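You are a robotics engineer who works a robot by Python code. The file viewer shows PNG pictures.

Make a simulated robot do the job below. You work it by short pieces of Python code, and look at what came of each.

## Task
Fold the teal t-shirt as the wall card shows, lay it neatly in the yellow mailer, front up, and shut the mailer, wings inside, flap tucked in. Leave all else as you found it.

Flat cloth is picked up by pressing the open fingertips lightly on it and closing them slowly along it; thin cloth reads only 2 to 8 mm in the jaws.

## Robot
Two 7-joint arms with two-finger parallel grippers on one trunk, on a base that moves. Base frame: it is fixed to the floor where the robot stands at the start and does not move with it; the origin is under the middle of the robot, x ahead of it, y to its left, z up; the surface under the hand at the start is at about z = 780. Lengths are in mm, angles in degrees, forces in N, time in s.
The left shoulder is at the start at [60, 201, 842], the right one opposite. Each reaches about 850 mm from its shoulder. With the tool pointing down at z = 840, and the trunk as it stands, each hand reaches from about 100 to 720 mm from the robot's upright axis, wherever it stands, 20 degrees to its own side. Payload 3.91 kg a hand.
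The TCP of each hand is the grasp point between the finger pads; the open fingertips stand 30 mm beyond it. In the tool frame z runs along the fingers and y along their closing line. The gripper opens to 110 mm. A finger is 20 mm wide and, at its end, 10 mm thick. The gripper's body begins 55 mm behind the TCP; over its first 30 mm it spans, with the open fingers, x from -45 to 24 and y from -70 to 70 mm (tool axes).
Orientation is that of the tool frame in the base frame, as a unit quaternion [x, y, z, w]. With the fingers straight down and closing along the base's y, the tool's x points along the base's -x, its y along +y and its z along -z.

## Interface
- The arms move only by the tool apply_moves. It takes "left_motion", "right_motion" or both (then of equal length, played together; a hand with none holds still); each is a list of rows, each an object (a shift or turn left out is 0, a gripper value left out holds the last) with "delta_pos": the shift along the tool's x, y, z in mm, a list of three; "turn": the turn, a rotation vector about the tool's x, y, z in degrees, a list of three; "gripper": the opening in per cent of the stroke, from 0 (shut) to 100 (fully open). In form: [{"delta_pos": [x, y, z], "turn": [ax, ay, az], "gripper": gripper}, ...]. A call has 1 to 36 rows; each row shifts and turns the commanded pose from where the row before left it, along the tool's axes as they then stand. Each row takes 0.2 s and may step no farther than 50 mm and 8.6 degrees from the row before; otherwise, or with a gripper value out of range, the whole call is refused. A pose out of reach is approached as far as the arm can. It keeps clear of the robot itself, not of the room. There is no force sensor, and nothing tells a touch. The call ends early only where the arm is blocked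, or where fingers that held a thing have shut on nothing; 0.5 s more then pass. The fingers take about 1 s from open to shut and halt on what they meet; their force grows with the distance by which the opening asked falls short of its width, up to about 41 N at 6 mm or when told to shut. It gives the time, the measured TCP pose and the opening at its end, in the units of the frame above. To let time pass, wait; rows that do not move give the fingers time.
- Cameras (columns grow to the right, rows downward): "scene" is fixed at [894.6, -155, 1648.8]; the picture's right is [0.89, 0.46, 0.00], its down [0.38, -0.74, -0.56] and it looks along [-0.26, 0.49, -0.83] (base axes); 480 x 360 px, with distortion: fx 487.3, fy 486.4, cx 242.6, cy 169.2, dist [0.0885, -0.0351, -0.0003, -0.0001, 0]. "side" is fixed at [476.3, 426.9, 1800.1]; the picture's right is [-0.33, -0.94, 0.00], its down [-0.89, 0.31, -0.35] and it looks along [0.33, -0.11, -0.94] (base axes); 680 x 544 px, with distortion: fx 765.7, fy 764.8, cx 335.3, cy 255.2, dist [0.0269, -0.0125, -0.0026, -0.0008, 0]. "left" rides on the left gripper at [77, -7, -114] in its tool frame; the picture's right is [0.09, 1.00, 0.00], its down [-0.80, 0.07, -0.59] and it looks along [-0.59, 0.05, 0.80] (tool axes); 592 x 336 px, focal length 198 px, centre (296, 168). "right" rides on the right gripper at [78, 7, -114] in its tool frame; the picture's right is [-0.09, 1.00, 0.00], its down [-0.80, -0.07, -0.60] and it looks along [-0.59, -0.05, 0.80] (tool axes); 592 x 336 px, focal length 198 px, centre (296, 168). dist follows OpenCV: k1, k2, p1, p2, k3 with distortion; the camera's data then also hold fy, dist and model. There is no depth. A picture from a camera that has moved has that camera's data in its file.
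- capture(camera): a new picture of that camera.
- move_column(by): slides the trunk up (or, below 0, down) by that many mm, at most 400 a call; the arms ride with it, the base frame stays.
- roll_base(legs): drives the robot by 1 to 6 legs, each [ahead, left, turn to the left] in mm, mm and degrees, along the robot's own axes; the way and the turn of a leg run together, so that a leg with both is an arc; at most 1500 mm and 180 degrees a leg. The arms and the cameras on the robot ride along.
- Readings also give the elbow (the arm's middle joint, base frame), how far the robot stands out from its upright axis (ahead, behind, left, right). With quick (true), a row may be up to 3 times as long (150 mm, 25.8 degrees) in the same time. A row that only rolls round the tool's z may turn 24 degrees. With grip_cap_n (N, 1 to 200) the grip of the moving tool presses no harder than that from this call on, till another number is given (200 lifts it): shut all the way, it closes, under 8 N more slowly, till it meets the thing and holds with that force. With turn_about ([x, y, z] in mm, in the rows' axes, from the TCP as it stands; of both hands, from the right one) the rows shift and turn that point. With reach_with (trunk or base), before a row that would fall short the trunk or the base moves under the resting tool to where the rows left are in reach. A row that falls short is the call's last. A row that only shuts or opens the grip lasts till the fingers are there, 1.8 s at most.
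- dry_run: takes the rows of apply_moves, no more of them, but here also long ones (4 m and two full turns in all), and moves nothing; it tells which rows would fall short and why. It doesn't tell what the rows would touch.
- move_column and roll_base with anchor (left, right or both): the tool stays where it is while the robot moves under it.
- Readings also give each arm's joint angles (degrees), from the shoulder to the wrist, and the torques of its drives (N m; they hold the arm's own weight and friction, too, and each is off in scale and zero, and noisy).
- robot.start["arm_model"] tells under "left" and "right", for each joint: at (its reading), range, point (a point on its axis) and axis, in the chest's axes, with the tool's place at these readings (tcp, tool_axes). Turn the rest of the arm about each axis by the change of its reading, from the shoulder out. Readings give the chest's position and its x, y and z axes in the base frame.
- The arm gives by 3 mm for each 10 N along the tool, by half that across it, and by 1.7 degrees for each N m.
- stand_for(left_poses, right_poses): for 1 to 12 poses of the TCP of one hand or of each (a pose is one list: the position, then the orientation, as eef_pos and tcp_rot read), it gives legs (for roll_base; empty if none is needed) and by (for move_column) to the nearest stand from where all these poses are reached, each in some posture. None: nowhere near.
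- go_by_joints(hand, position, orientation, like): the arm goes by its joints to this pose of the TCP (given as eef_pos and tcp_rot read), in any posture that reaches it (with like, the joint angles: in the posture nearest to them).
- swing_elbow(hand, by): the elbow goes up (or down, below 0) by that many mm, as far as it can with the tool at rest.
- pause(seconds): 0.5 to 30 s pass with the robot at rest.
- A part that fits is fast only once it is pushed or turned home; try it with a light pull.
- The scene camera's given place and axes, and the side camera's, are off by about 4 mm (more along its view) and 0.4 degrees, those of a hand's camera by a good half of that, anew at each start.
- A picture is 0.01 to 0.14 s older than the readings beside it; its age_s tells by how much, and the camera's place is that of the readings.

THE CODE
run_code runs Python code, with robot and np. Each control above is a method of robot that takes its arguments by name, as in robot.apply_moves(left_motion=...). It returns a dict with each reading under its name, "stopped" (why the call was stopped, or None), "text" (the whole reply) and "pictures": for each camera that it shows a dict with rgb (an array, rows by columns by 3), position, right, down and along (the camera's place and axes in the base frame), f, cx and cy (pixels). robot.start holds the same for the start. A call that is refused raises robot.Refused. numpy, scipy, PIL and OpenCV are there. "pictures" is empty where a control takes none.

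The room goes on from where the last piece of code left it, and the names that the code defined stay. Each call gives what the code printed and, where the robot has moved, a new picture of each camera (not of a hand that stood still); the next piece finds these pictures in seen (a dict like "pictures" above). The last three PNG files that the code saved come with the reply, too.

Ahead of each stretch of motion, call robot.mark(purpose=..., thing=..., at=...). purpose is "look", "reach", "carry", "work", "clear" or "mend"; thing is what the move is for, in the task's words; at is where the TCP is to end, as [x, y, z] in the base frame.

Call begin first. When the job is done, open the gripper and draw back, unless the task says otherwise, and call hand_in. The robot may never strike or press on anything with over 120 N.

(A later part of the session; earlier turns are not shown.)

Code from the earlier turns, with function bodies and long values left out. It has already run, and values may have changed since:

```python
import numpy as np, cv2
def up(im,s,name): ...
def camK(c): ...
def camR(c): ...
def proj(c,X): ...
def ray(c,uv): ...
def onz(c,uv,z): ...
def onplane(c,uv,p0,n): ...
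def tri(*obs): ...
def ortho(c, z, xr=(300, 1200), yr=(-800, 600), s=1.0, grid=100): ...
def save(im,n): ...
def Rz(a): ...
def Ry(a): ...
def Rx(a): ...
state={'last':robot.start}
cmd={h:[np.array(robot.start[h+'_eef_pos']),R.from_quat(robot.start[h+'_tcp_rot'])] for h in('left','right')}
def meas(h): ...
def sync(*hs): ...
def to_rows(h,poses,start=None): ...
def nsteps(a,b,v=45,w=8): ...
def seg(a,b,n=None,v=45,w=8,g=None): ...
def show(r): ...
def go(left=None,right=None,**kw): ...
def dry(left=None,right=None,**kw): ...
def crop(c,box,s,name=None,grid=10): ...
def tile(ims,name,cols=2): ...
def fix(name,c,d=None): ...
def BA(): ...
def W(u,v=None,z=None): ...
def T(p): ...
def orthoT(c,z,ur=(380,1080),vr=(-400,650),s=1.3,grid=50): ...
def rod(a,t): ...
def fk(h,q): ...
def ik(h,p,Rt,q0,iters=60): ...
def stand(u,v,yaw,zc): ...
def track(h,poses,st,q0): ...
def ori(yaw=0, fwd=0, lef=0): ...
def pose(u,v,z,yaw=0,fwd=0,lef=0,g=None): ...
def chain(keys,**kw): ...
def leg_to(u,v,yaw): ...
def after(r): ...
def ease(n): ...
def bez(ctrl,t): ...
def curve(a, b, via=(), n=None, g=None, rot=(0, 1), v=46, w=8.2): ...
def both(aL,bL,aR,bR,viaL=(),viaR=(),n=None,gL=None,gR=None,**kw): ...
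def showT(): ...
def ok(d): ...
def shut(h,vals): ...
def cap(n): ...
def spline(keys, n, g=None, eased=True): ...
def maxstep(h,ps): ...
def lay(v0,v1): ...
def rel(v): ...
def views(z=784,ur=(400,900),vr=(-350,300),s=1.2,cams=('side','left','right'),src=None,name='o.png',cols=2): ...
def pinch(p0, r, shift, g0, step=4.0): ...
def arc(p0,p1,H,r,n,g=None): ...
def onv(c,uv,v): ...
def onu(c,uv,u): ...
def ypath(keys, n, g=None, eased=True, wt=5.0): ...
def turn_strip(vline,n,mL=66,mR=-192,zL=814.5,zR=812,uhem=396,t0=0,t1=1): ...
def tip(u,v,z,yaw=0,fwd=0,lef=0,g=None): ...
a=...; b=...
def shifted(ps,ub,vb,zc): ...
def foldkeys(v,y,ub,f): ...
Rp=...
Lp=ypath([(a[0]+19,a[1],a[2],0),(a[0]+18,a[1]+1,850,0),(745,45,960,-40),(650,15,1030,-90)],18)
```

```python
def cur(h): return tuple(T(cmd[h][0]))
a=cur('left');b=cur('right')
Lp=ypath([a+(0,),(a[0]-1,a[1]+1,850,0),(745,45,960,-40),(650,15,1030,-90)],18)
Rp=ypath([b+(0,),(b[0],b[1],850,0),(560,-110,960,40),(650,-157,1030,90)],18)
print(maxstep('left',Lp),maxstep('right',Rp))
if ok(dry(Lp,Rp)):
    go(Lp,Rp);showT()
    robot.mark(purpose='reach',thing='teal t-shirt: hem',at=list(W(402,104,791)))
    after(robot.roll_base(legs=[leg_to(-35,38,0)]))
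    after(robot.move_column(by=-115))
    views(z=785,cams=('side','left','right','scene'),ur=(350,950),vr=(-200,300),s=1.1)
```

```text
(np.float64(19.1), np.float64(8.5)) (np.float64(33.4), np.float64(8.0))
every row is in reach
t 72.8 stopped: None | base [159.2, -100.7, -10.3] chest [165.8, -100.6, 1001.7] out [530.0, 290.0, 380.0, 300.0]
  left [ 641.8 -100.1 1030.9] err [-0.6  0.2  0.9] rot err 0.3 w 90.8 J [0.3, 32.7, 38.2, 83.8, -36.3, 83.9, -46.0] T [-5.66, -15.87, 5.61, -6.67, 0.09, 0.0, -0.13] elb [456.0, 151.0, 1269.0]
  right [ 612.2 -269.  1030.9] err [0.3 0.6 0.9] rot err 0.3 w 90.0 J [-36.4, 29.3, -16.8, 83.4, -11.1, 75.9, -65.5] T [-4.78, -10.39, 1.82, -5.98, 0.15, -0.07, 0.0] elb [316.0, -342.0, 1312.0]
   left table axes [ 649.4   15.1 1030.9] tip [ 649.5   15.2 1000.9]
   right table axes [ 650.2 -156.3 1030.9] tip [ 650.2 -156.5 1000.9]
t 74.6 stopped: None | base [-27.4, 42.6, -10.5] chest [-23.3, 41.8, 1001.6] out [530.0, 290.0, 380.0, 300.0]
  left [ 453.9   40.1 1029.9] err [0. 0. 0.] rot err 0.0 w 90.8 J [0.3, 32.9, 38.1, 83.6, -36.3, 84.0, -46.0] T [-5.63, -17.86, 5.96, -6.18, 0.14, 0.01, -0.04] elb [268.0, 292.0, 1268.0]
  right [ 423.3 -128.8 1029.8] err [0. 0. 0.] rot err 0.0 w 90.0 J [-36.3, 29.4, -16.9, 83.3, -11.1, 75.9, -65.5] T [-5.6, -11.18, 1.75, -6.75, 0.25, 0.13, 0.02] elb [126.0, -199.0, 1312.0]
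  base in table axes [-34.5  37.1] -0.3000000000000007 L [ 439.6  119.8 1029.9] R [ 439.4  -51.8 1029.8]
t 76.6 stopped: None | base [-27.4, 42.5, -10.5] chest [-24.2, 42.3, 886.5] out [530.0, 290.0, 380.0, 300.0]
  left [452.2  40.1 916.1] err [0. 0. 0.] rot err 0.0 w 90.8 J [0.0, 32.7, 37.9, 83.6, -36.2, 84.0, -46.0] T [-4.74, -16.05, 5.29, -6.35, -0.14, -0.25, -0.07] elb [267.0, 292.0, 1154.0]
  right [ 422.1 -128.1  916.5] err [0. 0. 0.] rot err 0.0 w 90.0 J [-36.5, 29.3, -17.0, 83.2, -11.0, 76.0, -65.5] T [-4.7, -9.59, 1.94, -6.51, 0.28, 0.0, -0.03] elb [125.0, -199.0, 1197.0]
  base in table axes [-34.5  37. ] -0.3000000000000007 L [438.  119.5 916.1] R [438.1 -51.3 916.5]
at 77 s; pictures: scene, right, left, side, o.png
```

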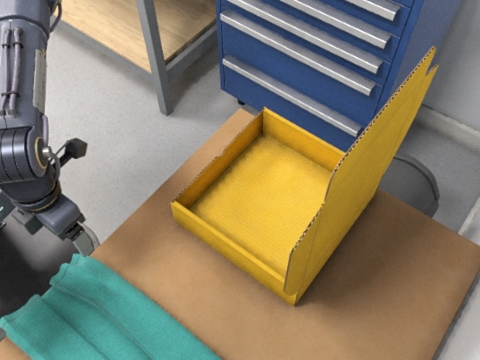

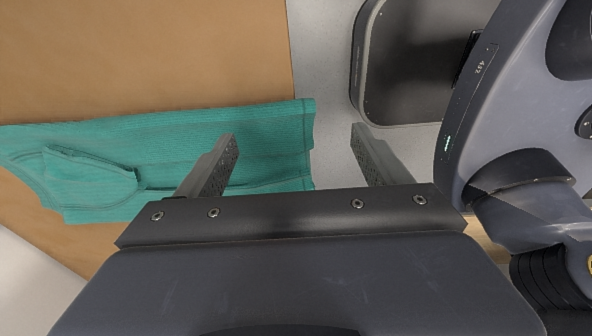

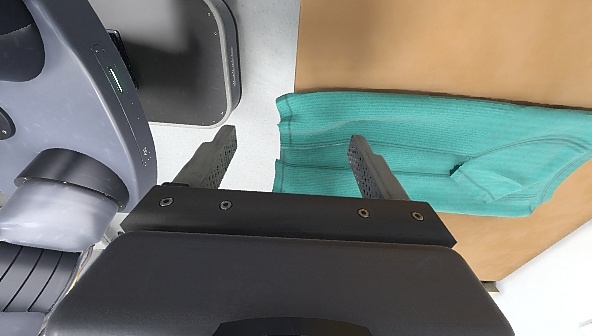

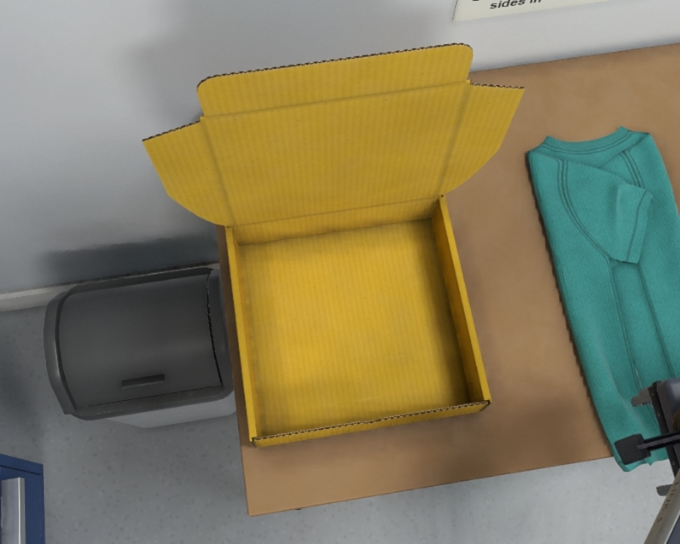

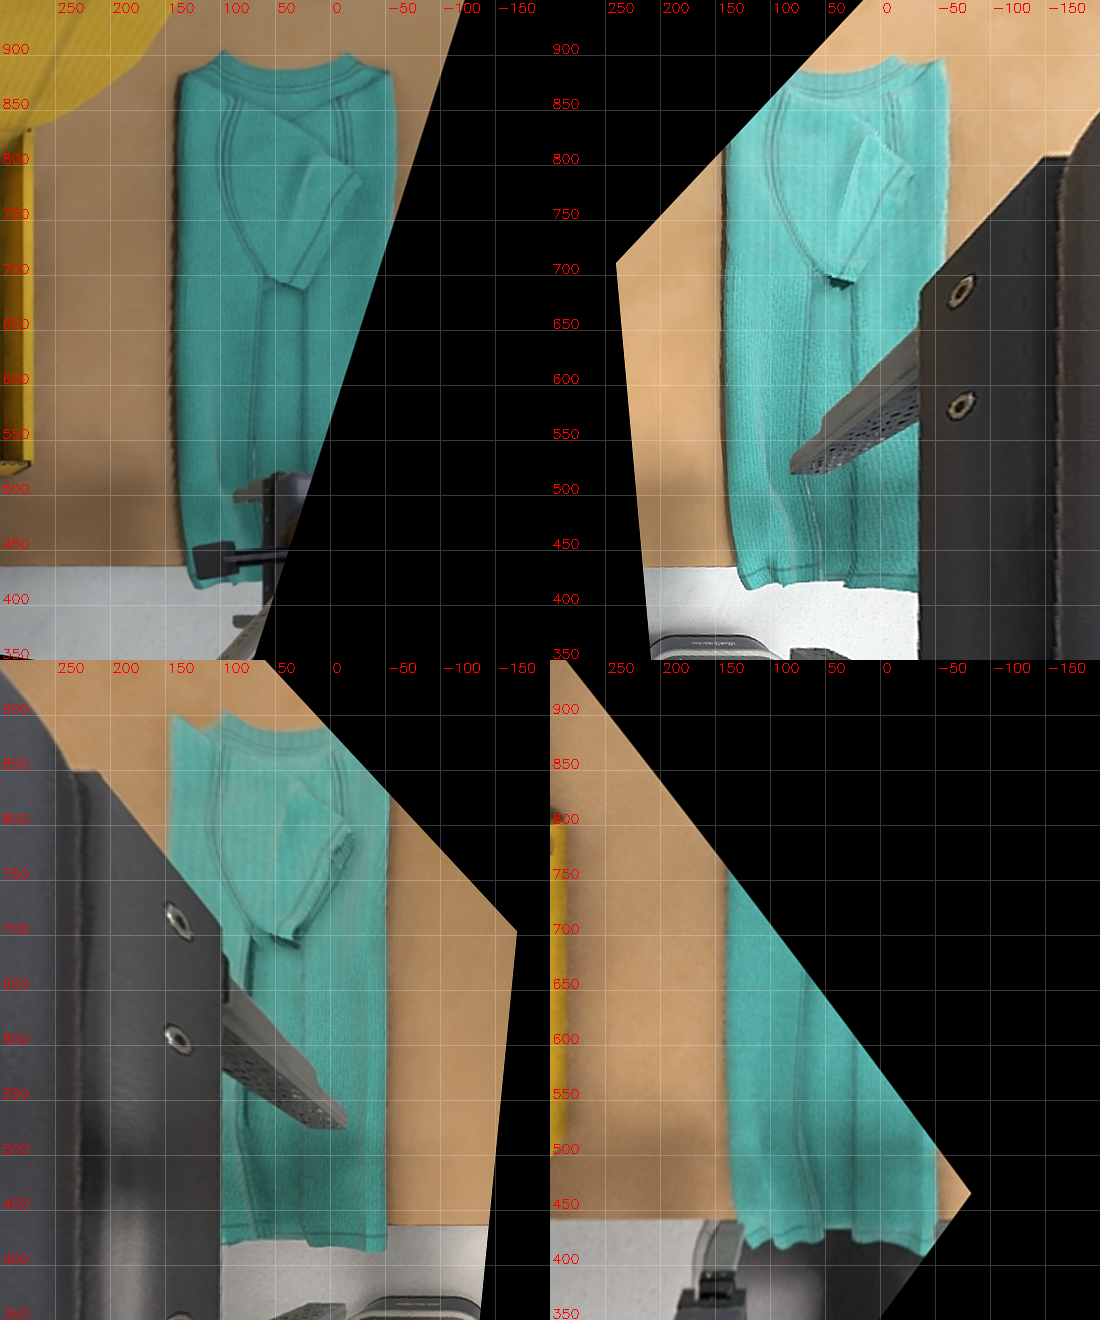

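```python
S7=dict(seen)
def curtip(h):
    p,r=cmd[h];return tuple(T(p+r.apply([0,0,30])))
def tpath(keys,n,g=None,eased=True,wt=5.0):
    return [(p[0]-p[1].apply([0,0,30]),p[1],p[2]) for p in ypath(keys,n,g,eased,wt)]
def ypath2(keys,n,g=None,eased=True,wt=5.0,tipped=True):
    # keys: (u,v,z,yaw,fwd,lef,toe) of the fingertips; toe turns the whole hand about the upright
    from scipy.interpolate import PchipInterpolator as PI
    K=np.array([list(k)+[0]*(7-len(k)) for k in keys],float)
    d=np.hypot(np.linalg.norm(np.diff(K[:,:3],axis=0),axis=1),wt*np.linalg.norm(np.diff(K[:,3:],axis=0),axis=1))+1e-3
    s=np.r_[0,np.cumsum(d)];s/=s[-1]
    t=np.clip(ease(n) if eased else np.arange(1,n+1)/n,0,1)
    return [tp(k,g) for k in PI(s,K)(t)]
def tp(k,g=None):
    k=list(k)+[0]*(7-len(k));r=Rz(k[6])*ori(k[3],k[4],k[5]);return (W(k[:3])-r.apply([0,0,30]),r,g)
hL,hR=109,-29
kL=[curtip('left')+(-90,0),(415,113,850,-90,30,0,-2),(392,hL,800,-90,65,0,-5)]
kR=[curtip('right')+(90,0),(415,-38,850,90,30,0,2),(392,hR,800,90,65,0,5)]
Lp=ypath2(kL,13,g=58);Rp=ypath2(kR,13,g=58)
def rest(v,y,t): return [tp(k) for k in[(435,v,785,y,65,0,t),(380,v,830,y,55,0,t),(265,v,930,y,30,0,t),(500,v,930,y,10),(630,v,795,y,0)]]
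print(maxstep('left',Lp),maxstep('right',Rp))
if ok(dry(Lp+rest(hL,-90,-5),Rp+rest(hR,90,5))):
    go(Lp,Rp);showT()
```

```text
(np.float64(12.6), np.float64(6.4)) (np.float64(12.8), np.float64(6.4))
every row is in reach
t 79.8 stopped: None | base [-27.5, 42.5, -10.5] chest [-24.8, 42.5, 886.7] out [440.0, 290.0, 340.0, 300.0]
  left [379.1  45.3 812.3] err [ 0.2  0.3 -0.4] rot err 0.3 w 63.8 J [-11.7, 35.0, 25.7, 146.8, -137.8, 73.4, 55.4] T [-3.72, -11.59, 3.27, -3.36, -0.52, 1.03, -0.16] elb [267.0, 252.0, 1161.0]
  right [353.5 -95.2 811.9] err [-0.1  0.3 -0.8] rot err 0.2 w 64.0 J [-62.3, 36.7, -27.5, 145.7, -143.0, 53.8, 81.4] T [-3.51, -6.86, 0.11, -2.71, 0.13, 1.05, 0.03] elb [102.0, -110.0, 1203.0]
   left table axes [365.1 111.7 812.3] tip [392.1 109.2 799.5]
   right table axes [364.8 -31.1 811.9] tip [391.8 -28.8 799.2]
at 80 s; pictures: scene, right, left, side
```

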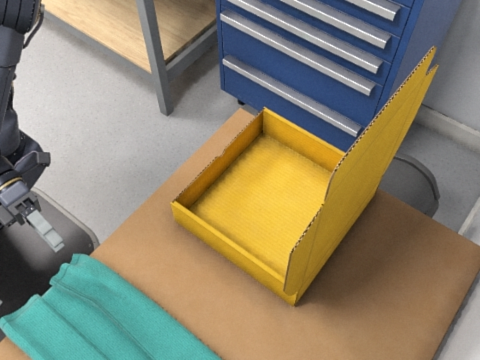

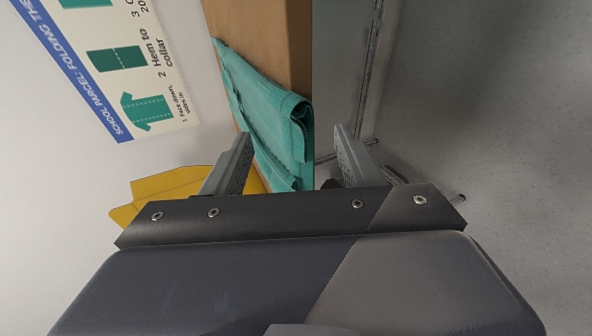

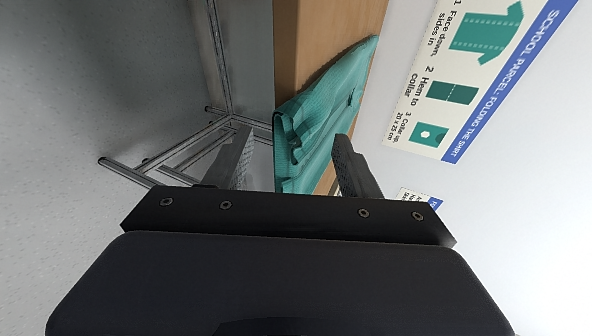

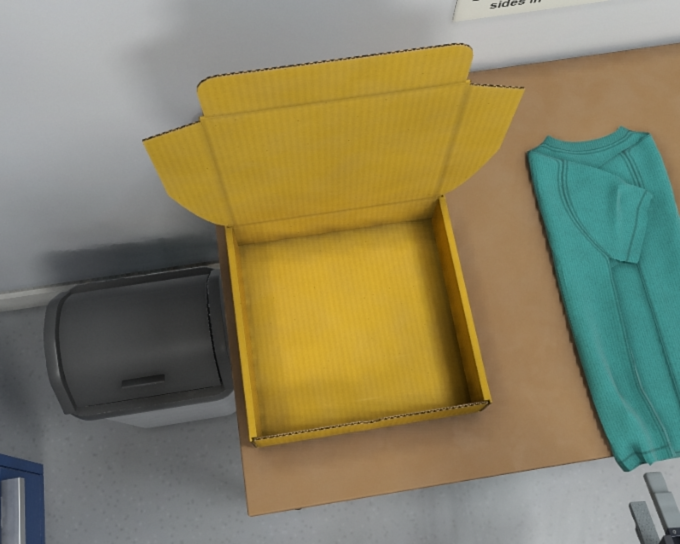

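```python
tile([crop(seen['right'],(230,70,370,200),6),crop(seen['left'],(230,70,370,200),6)],'a.png')
cr=fix('right',seen['right']);cl=fix('left',seen['left'])
for uv in [(311,104),(314,130),(314,160),(292,116)]: print('R',uv,[onu(cr,uv,u) for u in(413,420,428)])
for uv in [(275,114),(274,140),(274,165),(293,130)]: print('L',uv,[onu(cl,uv,u) for u in(413,420,428)])
print('table edge top/bottom',onu(cr,(287,30),436),onu(cr,(312,30),436),onu(cl,(296,40),436),onu(cl,(272,40),436))
```

```text
R (311, 104) [array([413. , -42.3, 770.8]), array([420. , -38.9, 766.9]), array([428. , -34.9, 762.6])]
R (314, 130) [array([413. , -15.4, 767.5]), array([420. , -10.7, 763.5]), array([428. ,  -5.3, 759. ])]
R (314, 160) [array([413. ,  22.2, 767.1]), array([420. ,  28.6, 763.1]), array([428. ,  36. , 758.6])]
R (292, 116) [array([413. , -35.8, 789.6]), array([420. , -32. , 786.7]), array([428. , -27.8, 783.3])]
L (275, 114) [array([413. , 116.6, 767.6]), array([420. , 112.6, 763.5]), array([428. , 108.1, 758.8])]
L (274, 140) [array([413. ,  87.5, 765.8]), array([420. ,  82.2, 761.6]), array([428. ,  76.1, 756.8])]
L (274, 165) [array([413. ,  53.6, 764.9]), array([420. ,  46.7, 760.7]), array([428. ,  38.7, 755.8])]
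L (293, 130) [array([413. , 105.3, 786.7]), array([420. , 100.9, 783.4]), array([428. ,  95.7, 779.8])]
table edge top/bottom [436.  -95.  779.2] [436.  -93.  757.2] [436.  173.  775.1] [436.  170.6 752.7]
at 80 s; pictures: a.png
```

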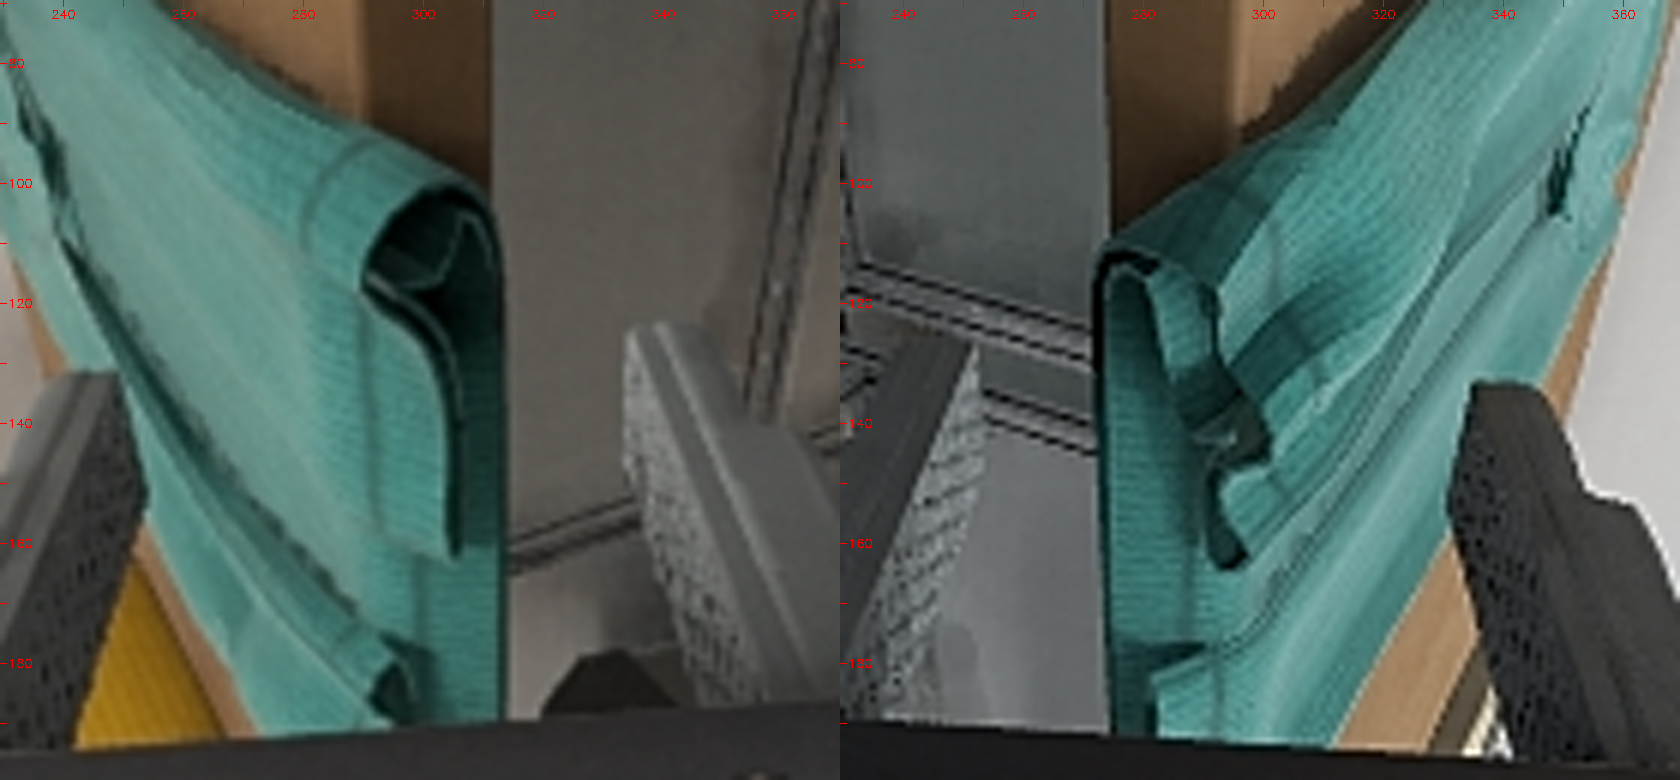

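```python
def inL(u,z,g=None): return tp((u,hL-(u-392)*0,z,-90,65,0,-5),g)
def inR(u,z,g=None): return tp((u,hR,z,90,65,0,5),g)
seq=[(396,790),(404,781),(416,777),(430,777),(441,778),(446,779)]
go([inL(*s) for s in seq],[inR(*s) for s in seq]);showT()
tile([crop(cap('right'),(230,70,370,200),6),crop(cap('left'),(230,70,370,200),6)],'a.png')
```

```text
t 81.4 stopped: None | base [-27.4, 42.5, -10.5] chest [-24.4, 42.5, 886.9] out [500.0, 290.0, 340.0, 300.0]
  left [432.4  36.2 790.8] err [ 0.4  0.8 -0.9] rot err 0.2 w 63.8 J [-6.9, 40.2, 20.8, 138.3, -146.9, 68.7, 53.5] T [-4.08, -13.24, 3.78, -2.95, -0.71, 1.14, -0.06] elb [294.0, 253.0, 1139.0]
  right [ 406.4 -105.1  790.7] err [-0.3 -0.  -1. ] rot err 0.3 w 64.0 J [-53.2, 43.3, -28.2, 137.4, -152.2, 52.3, 84.6] T [-4.01, -8.94, 0.64, -2.58, 0.12, 1.14, -0.01] elb [149.0, -103.0, 1182.0]
   left table axes [419.2 112.2 790.8] tip [446.2 109.8 778. ]
   right table axes [418.6 -31.5 790.7] tip [445.7 -29.2 778. ]
at 81 s; pictures: scene, right, left, side, a.png
```

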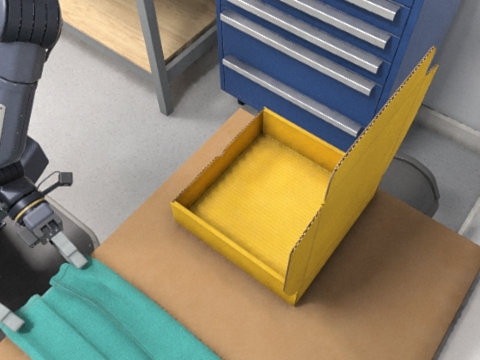

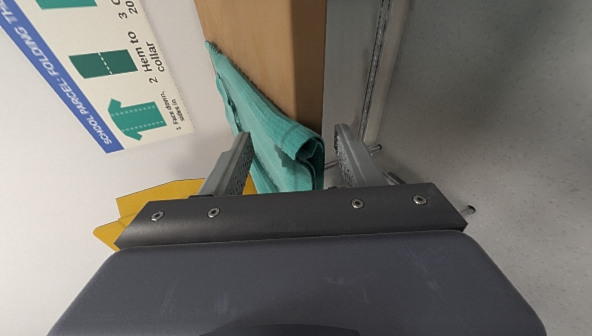

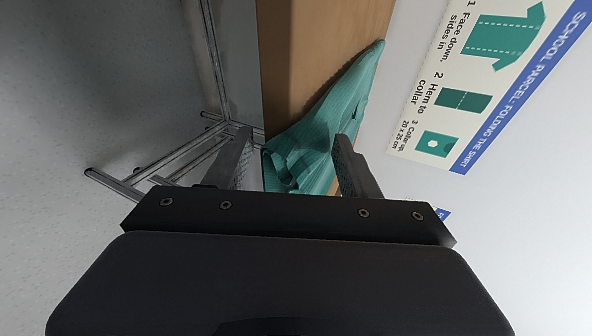

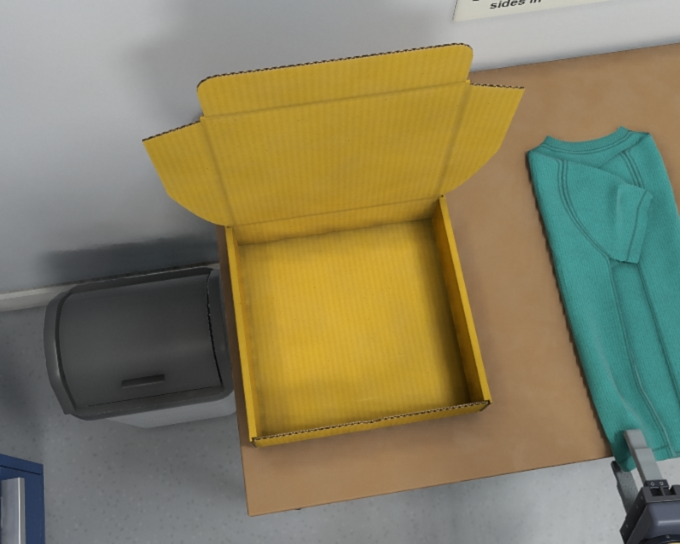

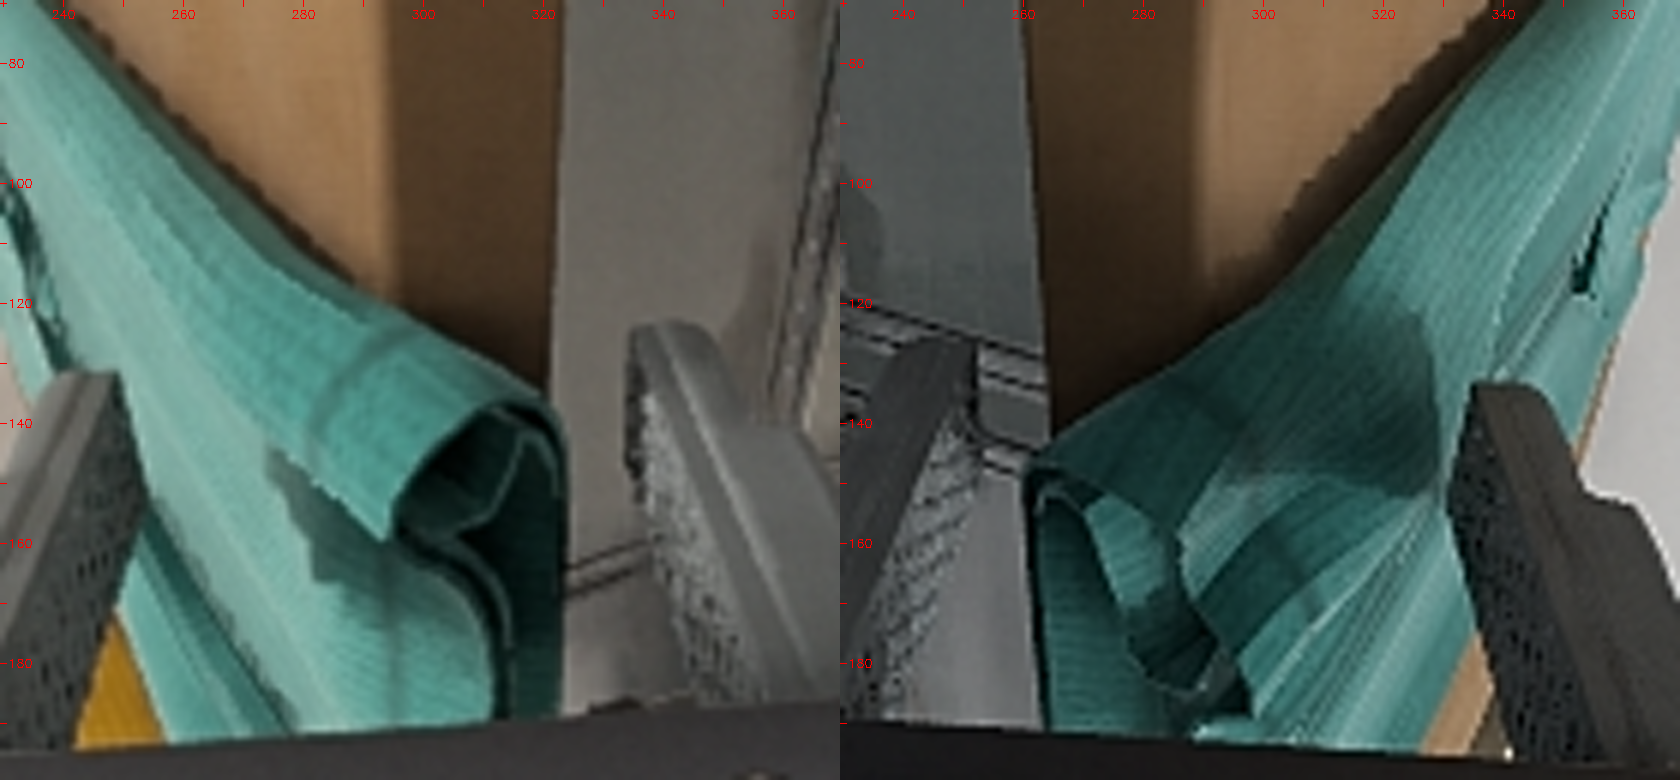

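```python
gs=[54,49,44,39,34,29,24,19,14,7,0,0,0];Lp=[];Rp=[]
for i,g in enumerate(gs):
    f=min(1,(58-g)/54);Lp.append(inL(446-15*f,779+5.5*f+.02*i,g));Rp.append(inR(446-15*f,779+5.5*f+.02*i,g))
robot.mark(purpose='work',thing='teal t-shirt: hem to collar',at=list(W(630,hL,825)))
go(Lp,Rp);showT()
tile([crop(cap('right'),(230,70,370,200),6),crop(cap('left'),(230,70,370,200),6)],'a.png')
```

```text
t 84.9 stopped: None | base [-27.4, 42.5, -10.5] chest [-24.7, 42.5, 886.0] out [470.0, 290.0, 340.0, 300.0]
  left [417.3  38.9 797.3] err [ 0.   0.8 -0.1] rot err 0.2 w 4.0 J [-8.1, 38.7, 22.0, 140.9, -144.8, 70.4, 54.2] T [-4.23, -11.15, 3.28, -2.25, -0.07, 0.54, -0.14] elb [287.0, 253.0, 1144.0]
  right [ 392.3 -102.1  797.4] err [ 0.3  0.3 -0. ] rot err 0.5 w 4.8 J [-55.8, 41.8, -28.5, 139.9, -150.6, 53.3, 84.7] T [-3.3, -7.17, 0.36, -1.92, 0.24, 0.28, -0.04] elb [137.0, -103.0, 1187.0]
   left table axes [403.8 112.2 797.3] tip [430.9 109.8 784.7]
   right table axes [404.2 -31.  797.4] tip [431.4 -28.6 785. ]
at 85 s; pictures: scene, right, left, side, a.png
```

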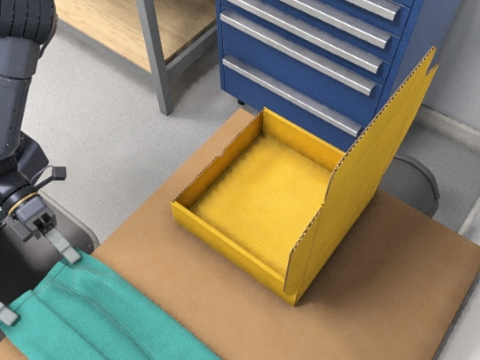

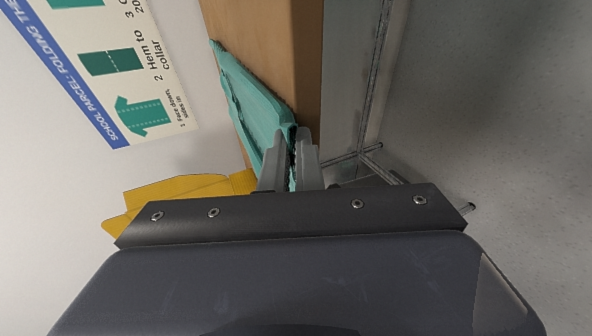

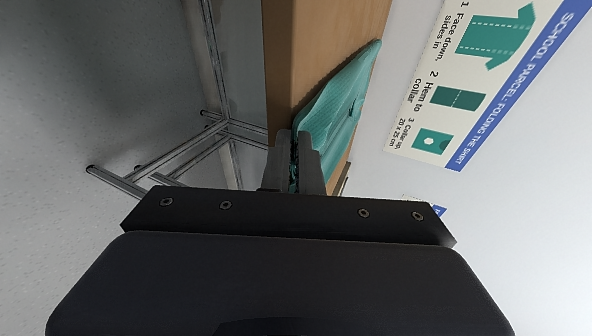

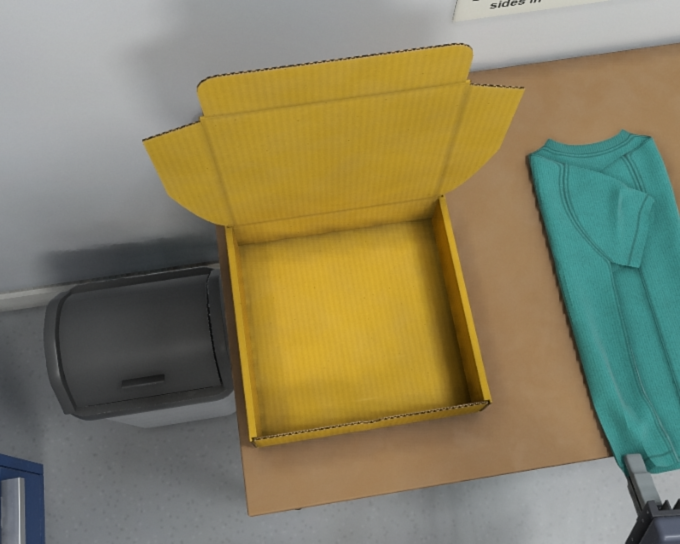

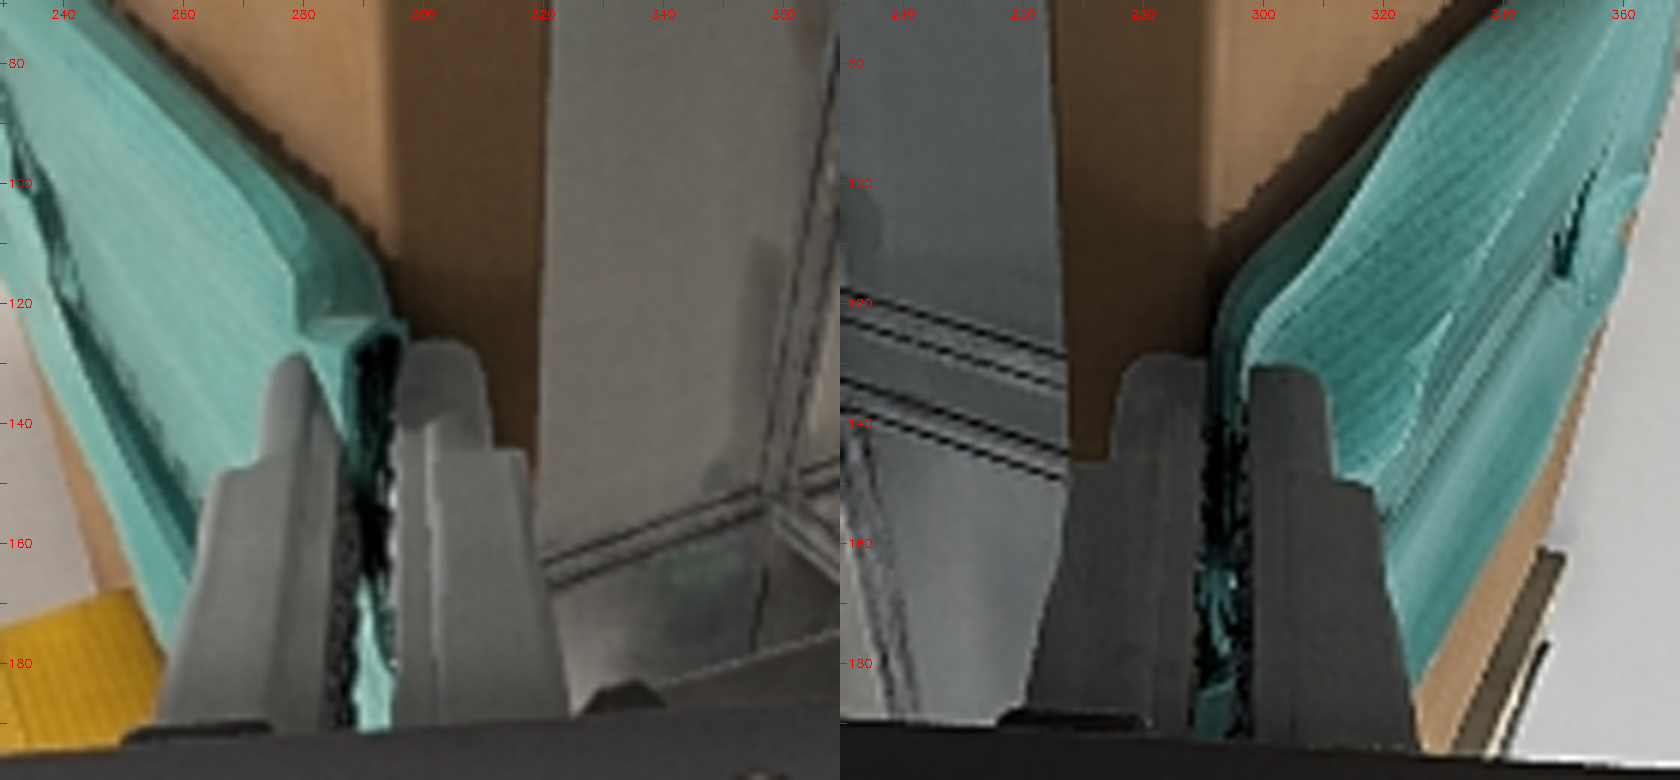

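```python
def pair(keys,n,vl,vr,g=None,**kw):
    # keys: (u,z,fwd,toe[,dv])
    K=[tuple(k)+(0,)*(5-len(k)) for k in keys]
    return ypath2([(k[0],vl+k[4],k[1],-90,k[2],0,-k[3]) for k in K],n,g,**kw),ypath2([(k[0],vr+k[4],k[1],90,k[2],0,k[3]) for k in K],n,g,**kw)
Lp,Rp=pair([(431,784.7,65,5),(385,805,62,5),(320,860,48,5),(285,915,35,4)],14,hL,hR)
print(maxstep('left',Lp))
if ok(dry(Lp,Rp)):
    go(Lp,Rp);showT();views(z=784,cams=('side','scene'),ur=(350,850),vr=(-150,250),s=1.8)
```

```text
(np.float64(18.0), np.float64(3.3))
every row is in reach
t 88.9 stopped: None | base [-27.4, 42.5, -10.5] chest [-25.5, 42.4, 886.8] out [330.0, 290.0, 410.0, 420.0]
  left [282.7  61.9 939. ] err [-0.4  0.9 -0.6] rot err 0.2 w 4.0 J [-18.8, -8.2, 34.9, 129.5, -41.3, 55.3, -22.7] T [-0.28, -1.78, 1.55, -8.17, -0.63, -0.52, -0.07] elb [49.0, 365.0, 1196.0]
  right [257.9 -76.9 937.7] err [-0.4  0.3 -1.9] rot err 0.2 w 4.5 J [-89.2, -5.5, -29.6, 128.9, -48.5, 60.8, -14.4] T [-1.34, 1.56, 1.98, -7.05, -0.27, -0.11, 0.03] elb [-30.9, -310.0, 1192.0]
   left table axes [267.3 111.  939. ] tip [284.5 109.8 914.4]
   right table axes [267.4 -30.  937.7] tip [284.7 -28.9 913.2]
at 89 s; pictures: scene, right, left, side, o.png
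```

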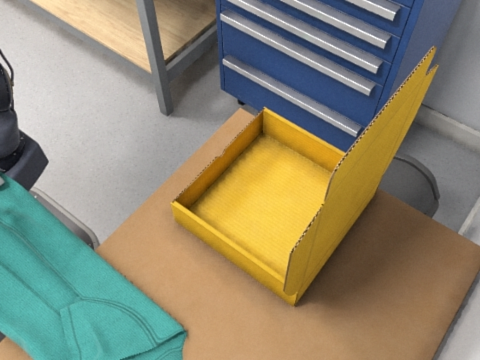

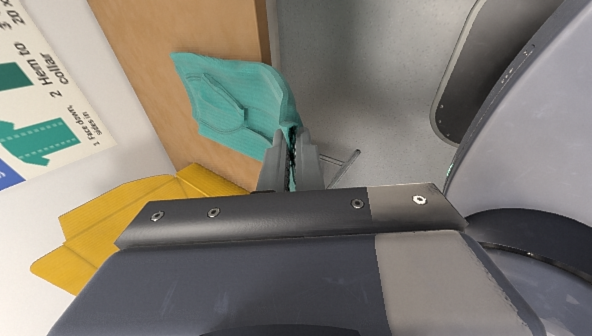

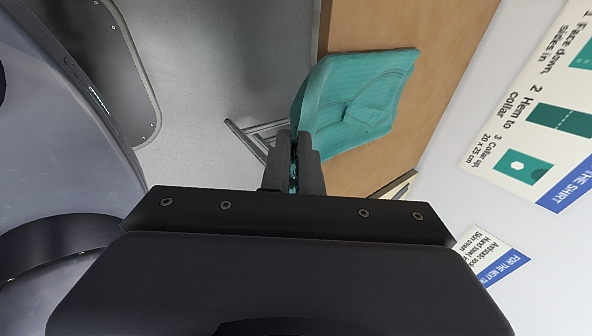

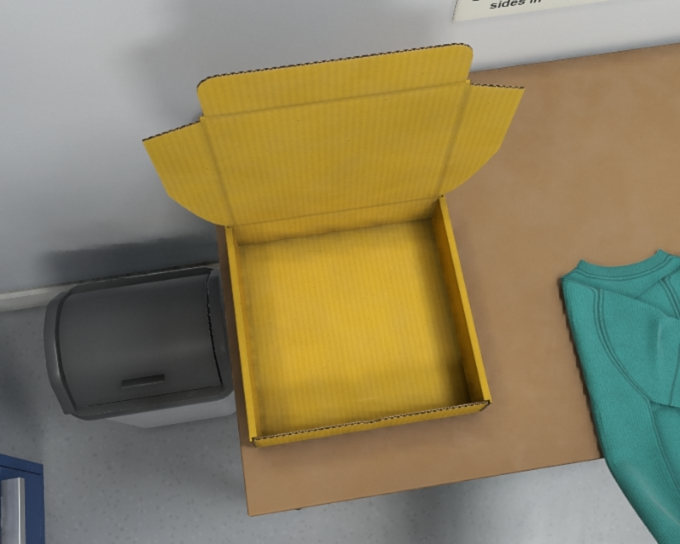

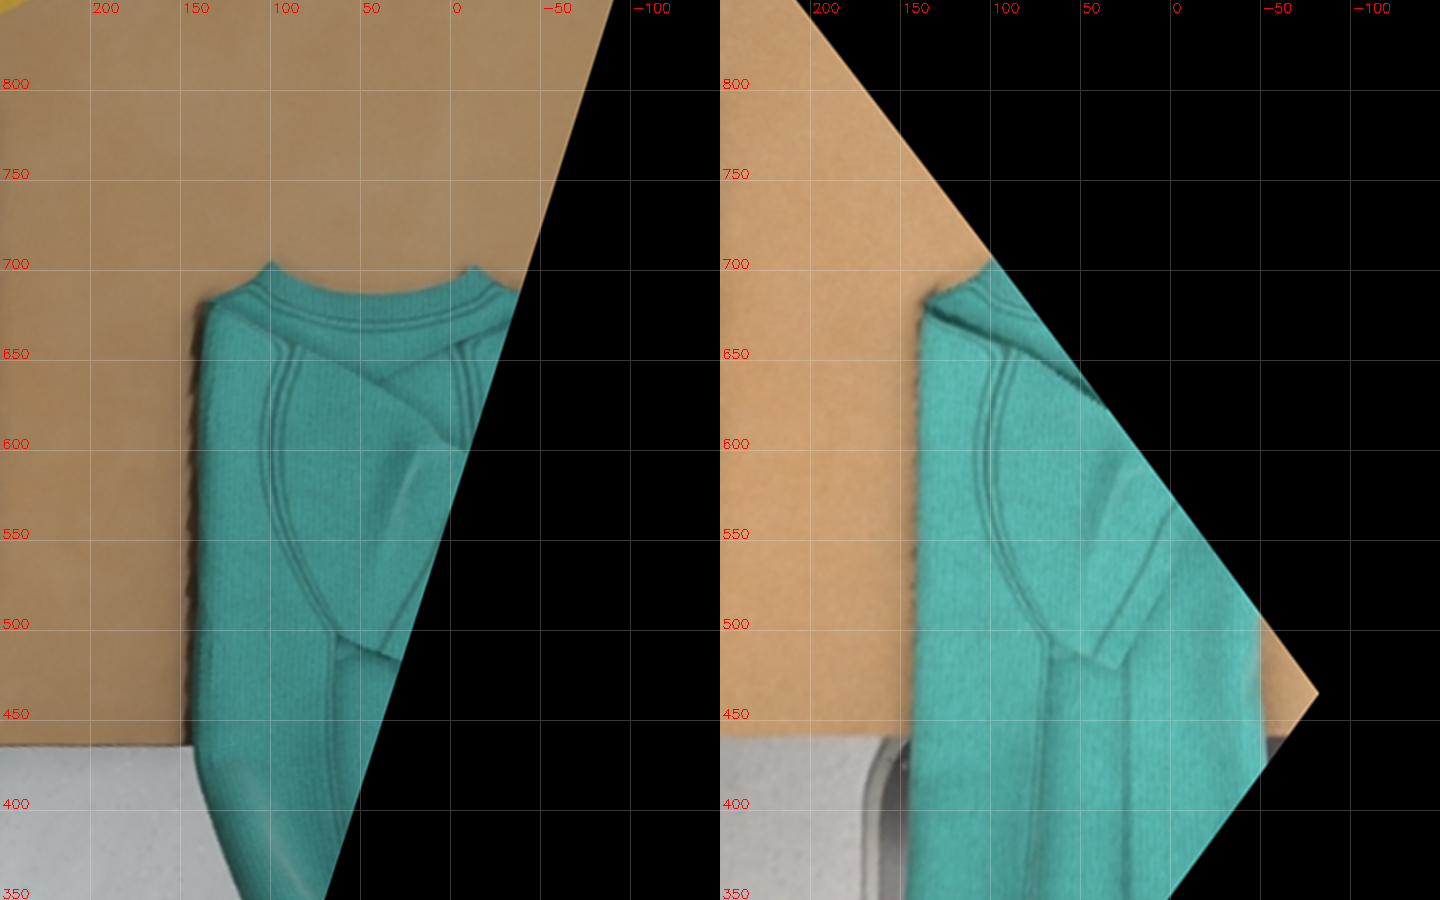

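```python
Lp,Rp=pair([(285,915,35,4),(273,945,29,3.5),(266,970,24,3)],5,hL,hR)
if ok(dry(Lp,Rp)):
    go(Lp,Rp);showT();views(z=784,cams=('side','scene'),ur=(350,850),vr=(-150,250),s=1.8)
```

```text
every row is in reach
t 90.6 stopped: None | base [-27.4, 42.5, -10.5] chest [-25.4, 42.4, 886.8] out [320.0, 290.0, 410.0, 420.0]
  left [268.6  63.5 996.5] err [-0.6  0.5 -0.9] rot err 0.3 w 4.0 J [-20.2, -7.5, 33.2, 114.7, -27.4, 73.1, -35.5] T [-1.02, -2.48, 2.07, -8.41, -0.46, -0.35, -0.08] elb [53.0, 364.0, 1197.0]
  right [244.2 -73.5 996.3] err [-0.4  0.6 -1.1] rot err 0.4 w 4.5 J [-89.1, -5.3, -29.1, 114.0, -33.7, 76.7, -27.6] T [-1.29, 1.55, 2.34, -6.57, -0.18, -0.12, 0.03] elb [-31.0, -309.0, 1193.0]
   left table axes [253.1 110.1 996.5] tip [265.3 109.4 969.1]
   right table axes [253.4 -29.1 996.3] tip [265.7 -28.6 968.9]
at 91 s; pictures: scene, right, left, side, o.png
```

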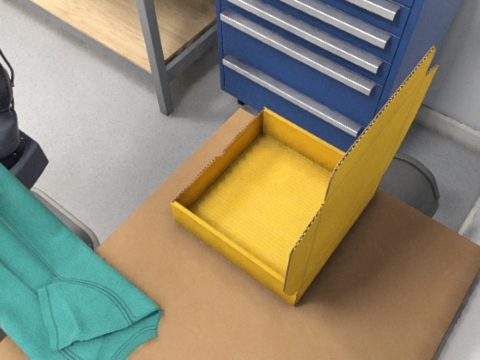

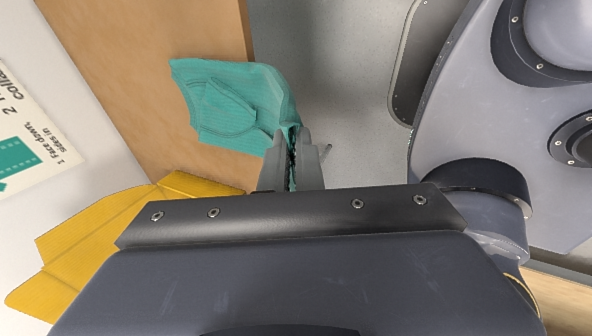

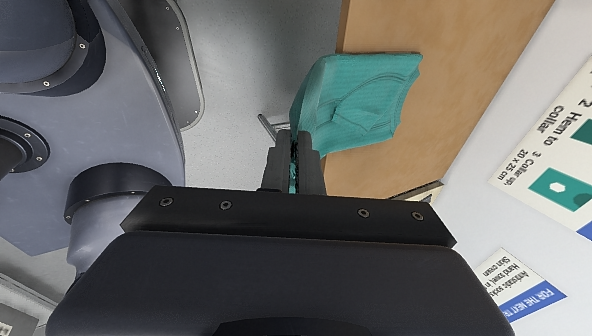

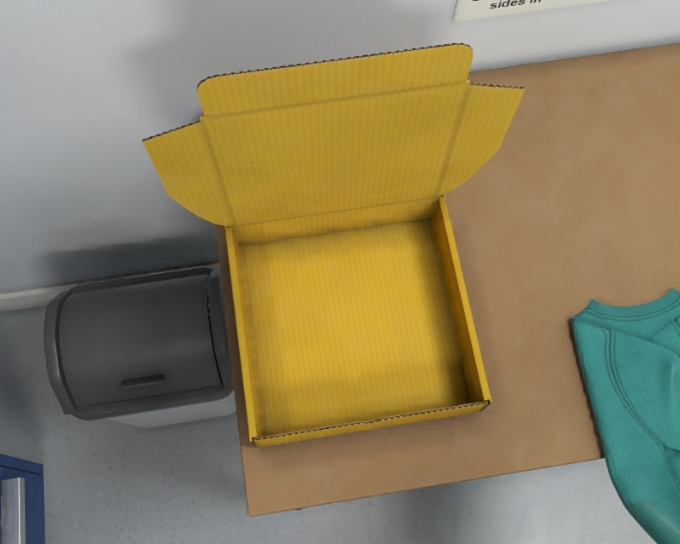

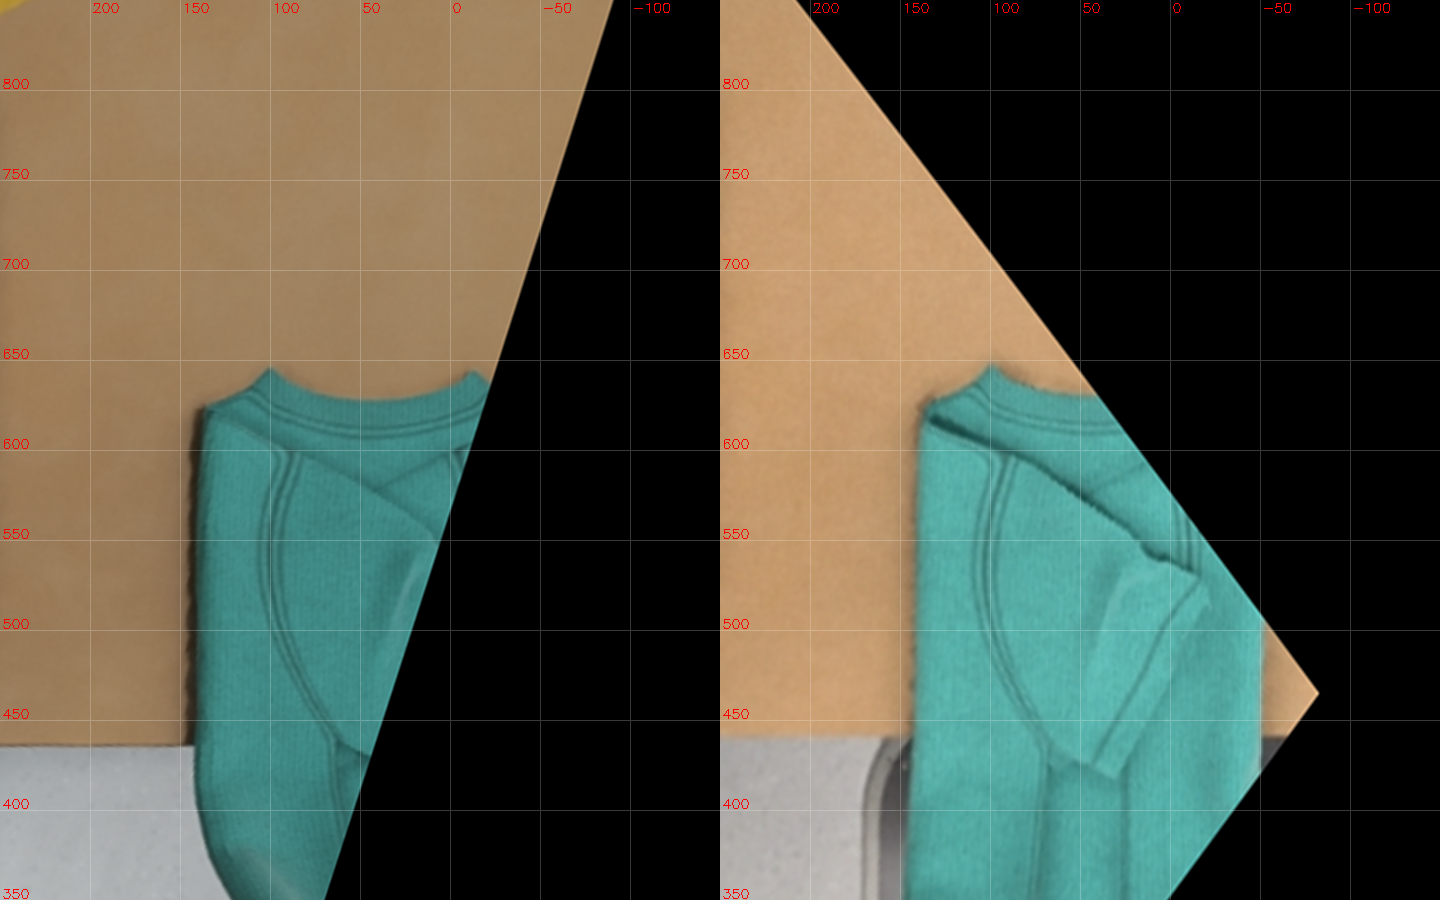

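```python
Lp,Rp=pair([(266,970,24,3,0),(330,997,20,2,0),(400,1003,15,1,1),(480,988,10,0,2),(555,935,5,0,3),(603,862,1,0,3),(620,803,0,0,3)],24,hL,hR)
print(maxstep('left',Lp))
if ok(dry(Lp,Rp)):
    go(Lp,Rp);showT();views(z=790,cams=('side','scene','left','right'),ur=(350,750),vr=(-150,250),s=1.8)
```

```text
(np.float64(25.8), np.float64(1.6))
every row is in reach
t 97.6 stopped: None | base [-27.4, 42.5, -10.5] chest [-23.3, 42.1, 886.5] out [710.0, 290.0, 290.0, 290.0]
  left [629.8   1.4 833.2] err [-0.2  1.   0.2] rot err 0.2 w 4.0 J [-10.4, 64.8, 19.3, 34.4, -36.1, 89.8, -67.4] T [-7.97, -23.97, 3.2, -6.91, 0.01, 0.09, -0.12] elb [365.0, 172.0, 1041.0]
  right [ 605.1 -135.2  832.3] err [-0.5  0.2 -0.7] rot err 0.1 w 4.5 J [-25.5, 68.1, -31.7, 31.8, 9.6, 87.6, -79.7] T [-6.81, -18.77, -0.15, -6.0, 0.23, 0.08, -0.1] elb [290.0, -136.0, 1051.0]
   left table axes [619.6 112.9 833.2] tip [619.6 112.8 803.2]
   right table axes [619.5 -25.9 832.3] tip [619.5 -25.9 802.3]
at 98 s; pictures: scene, right, left, side, o.png
```

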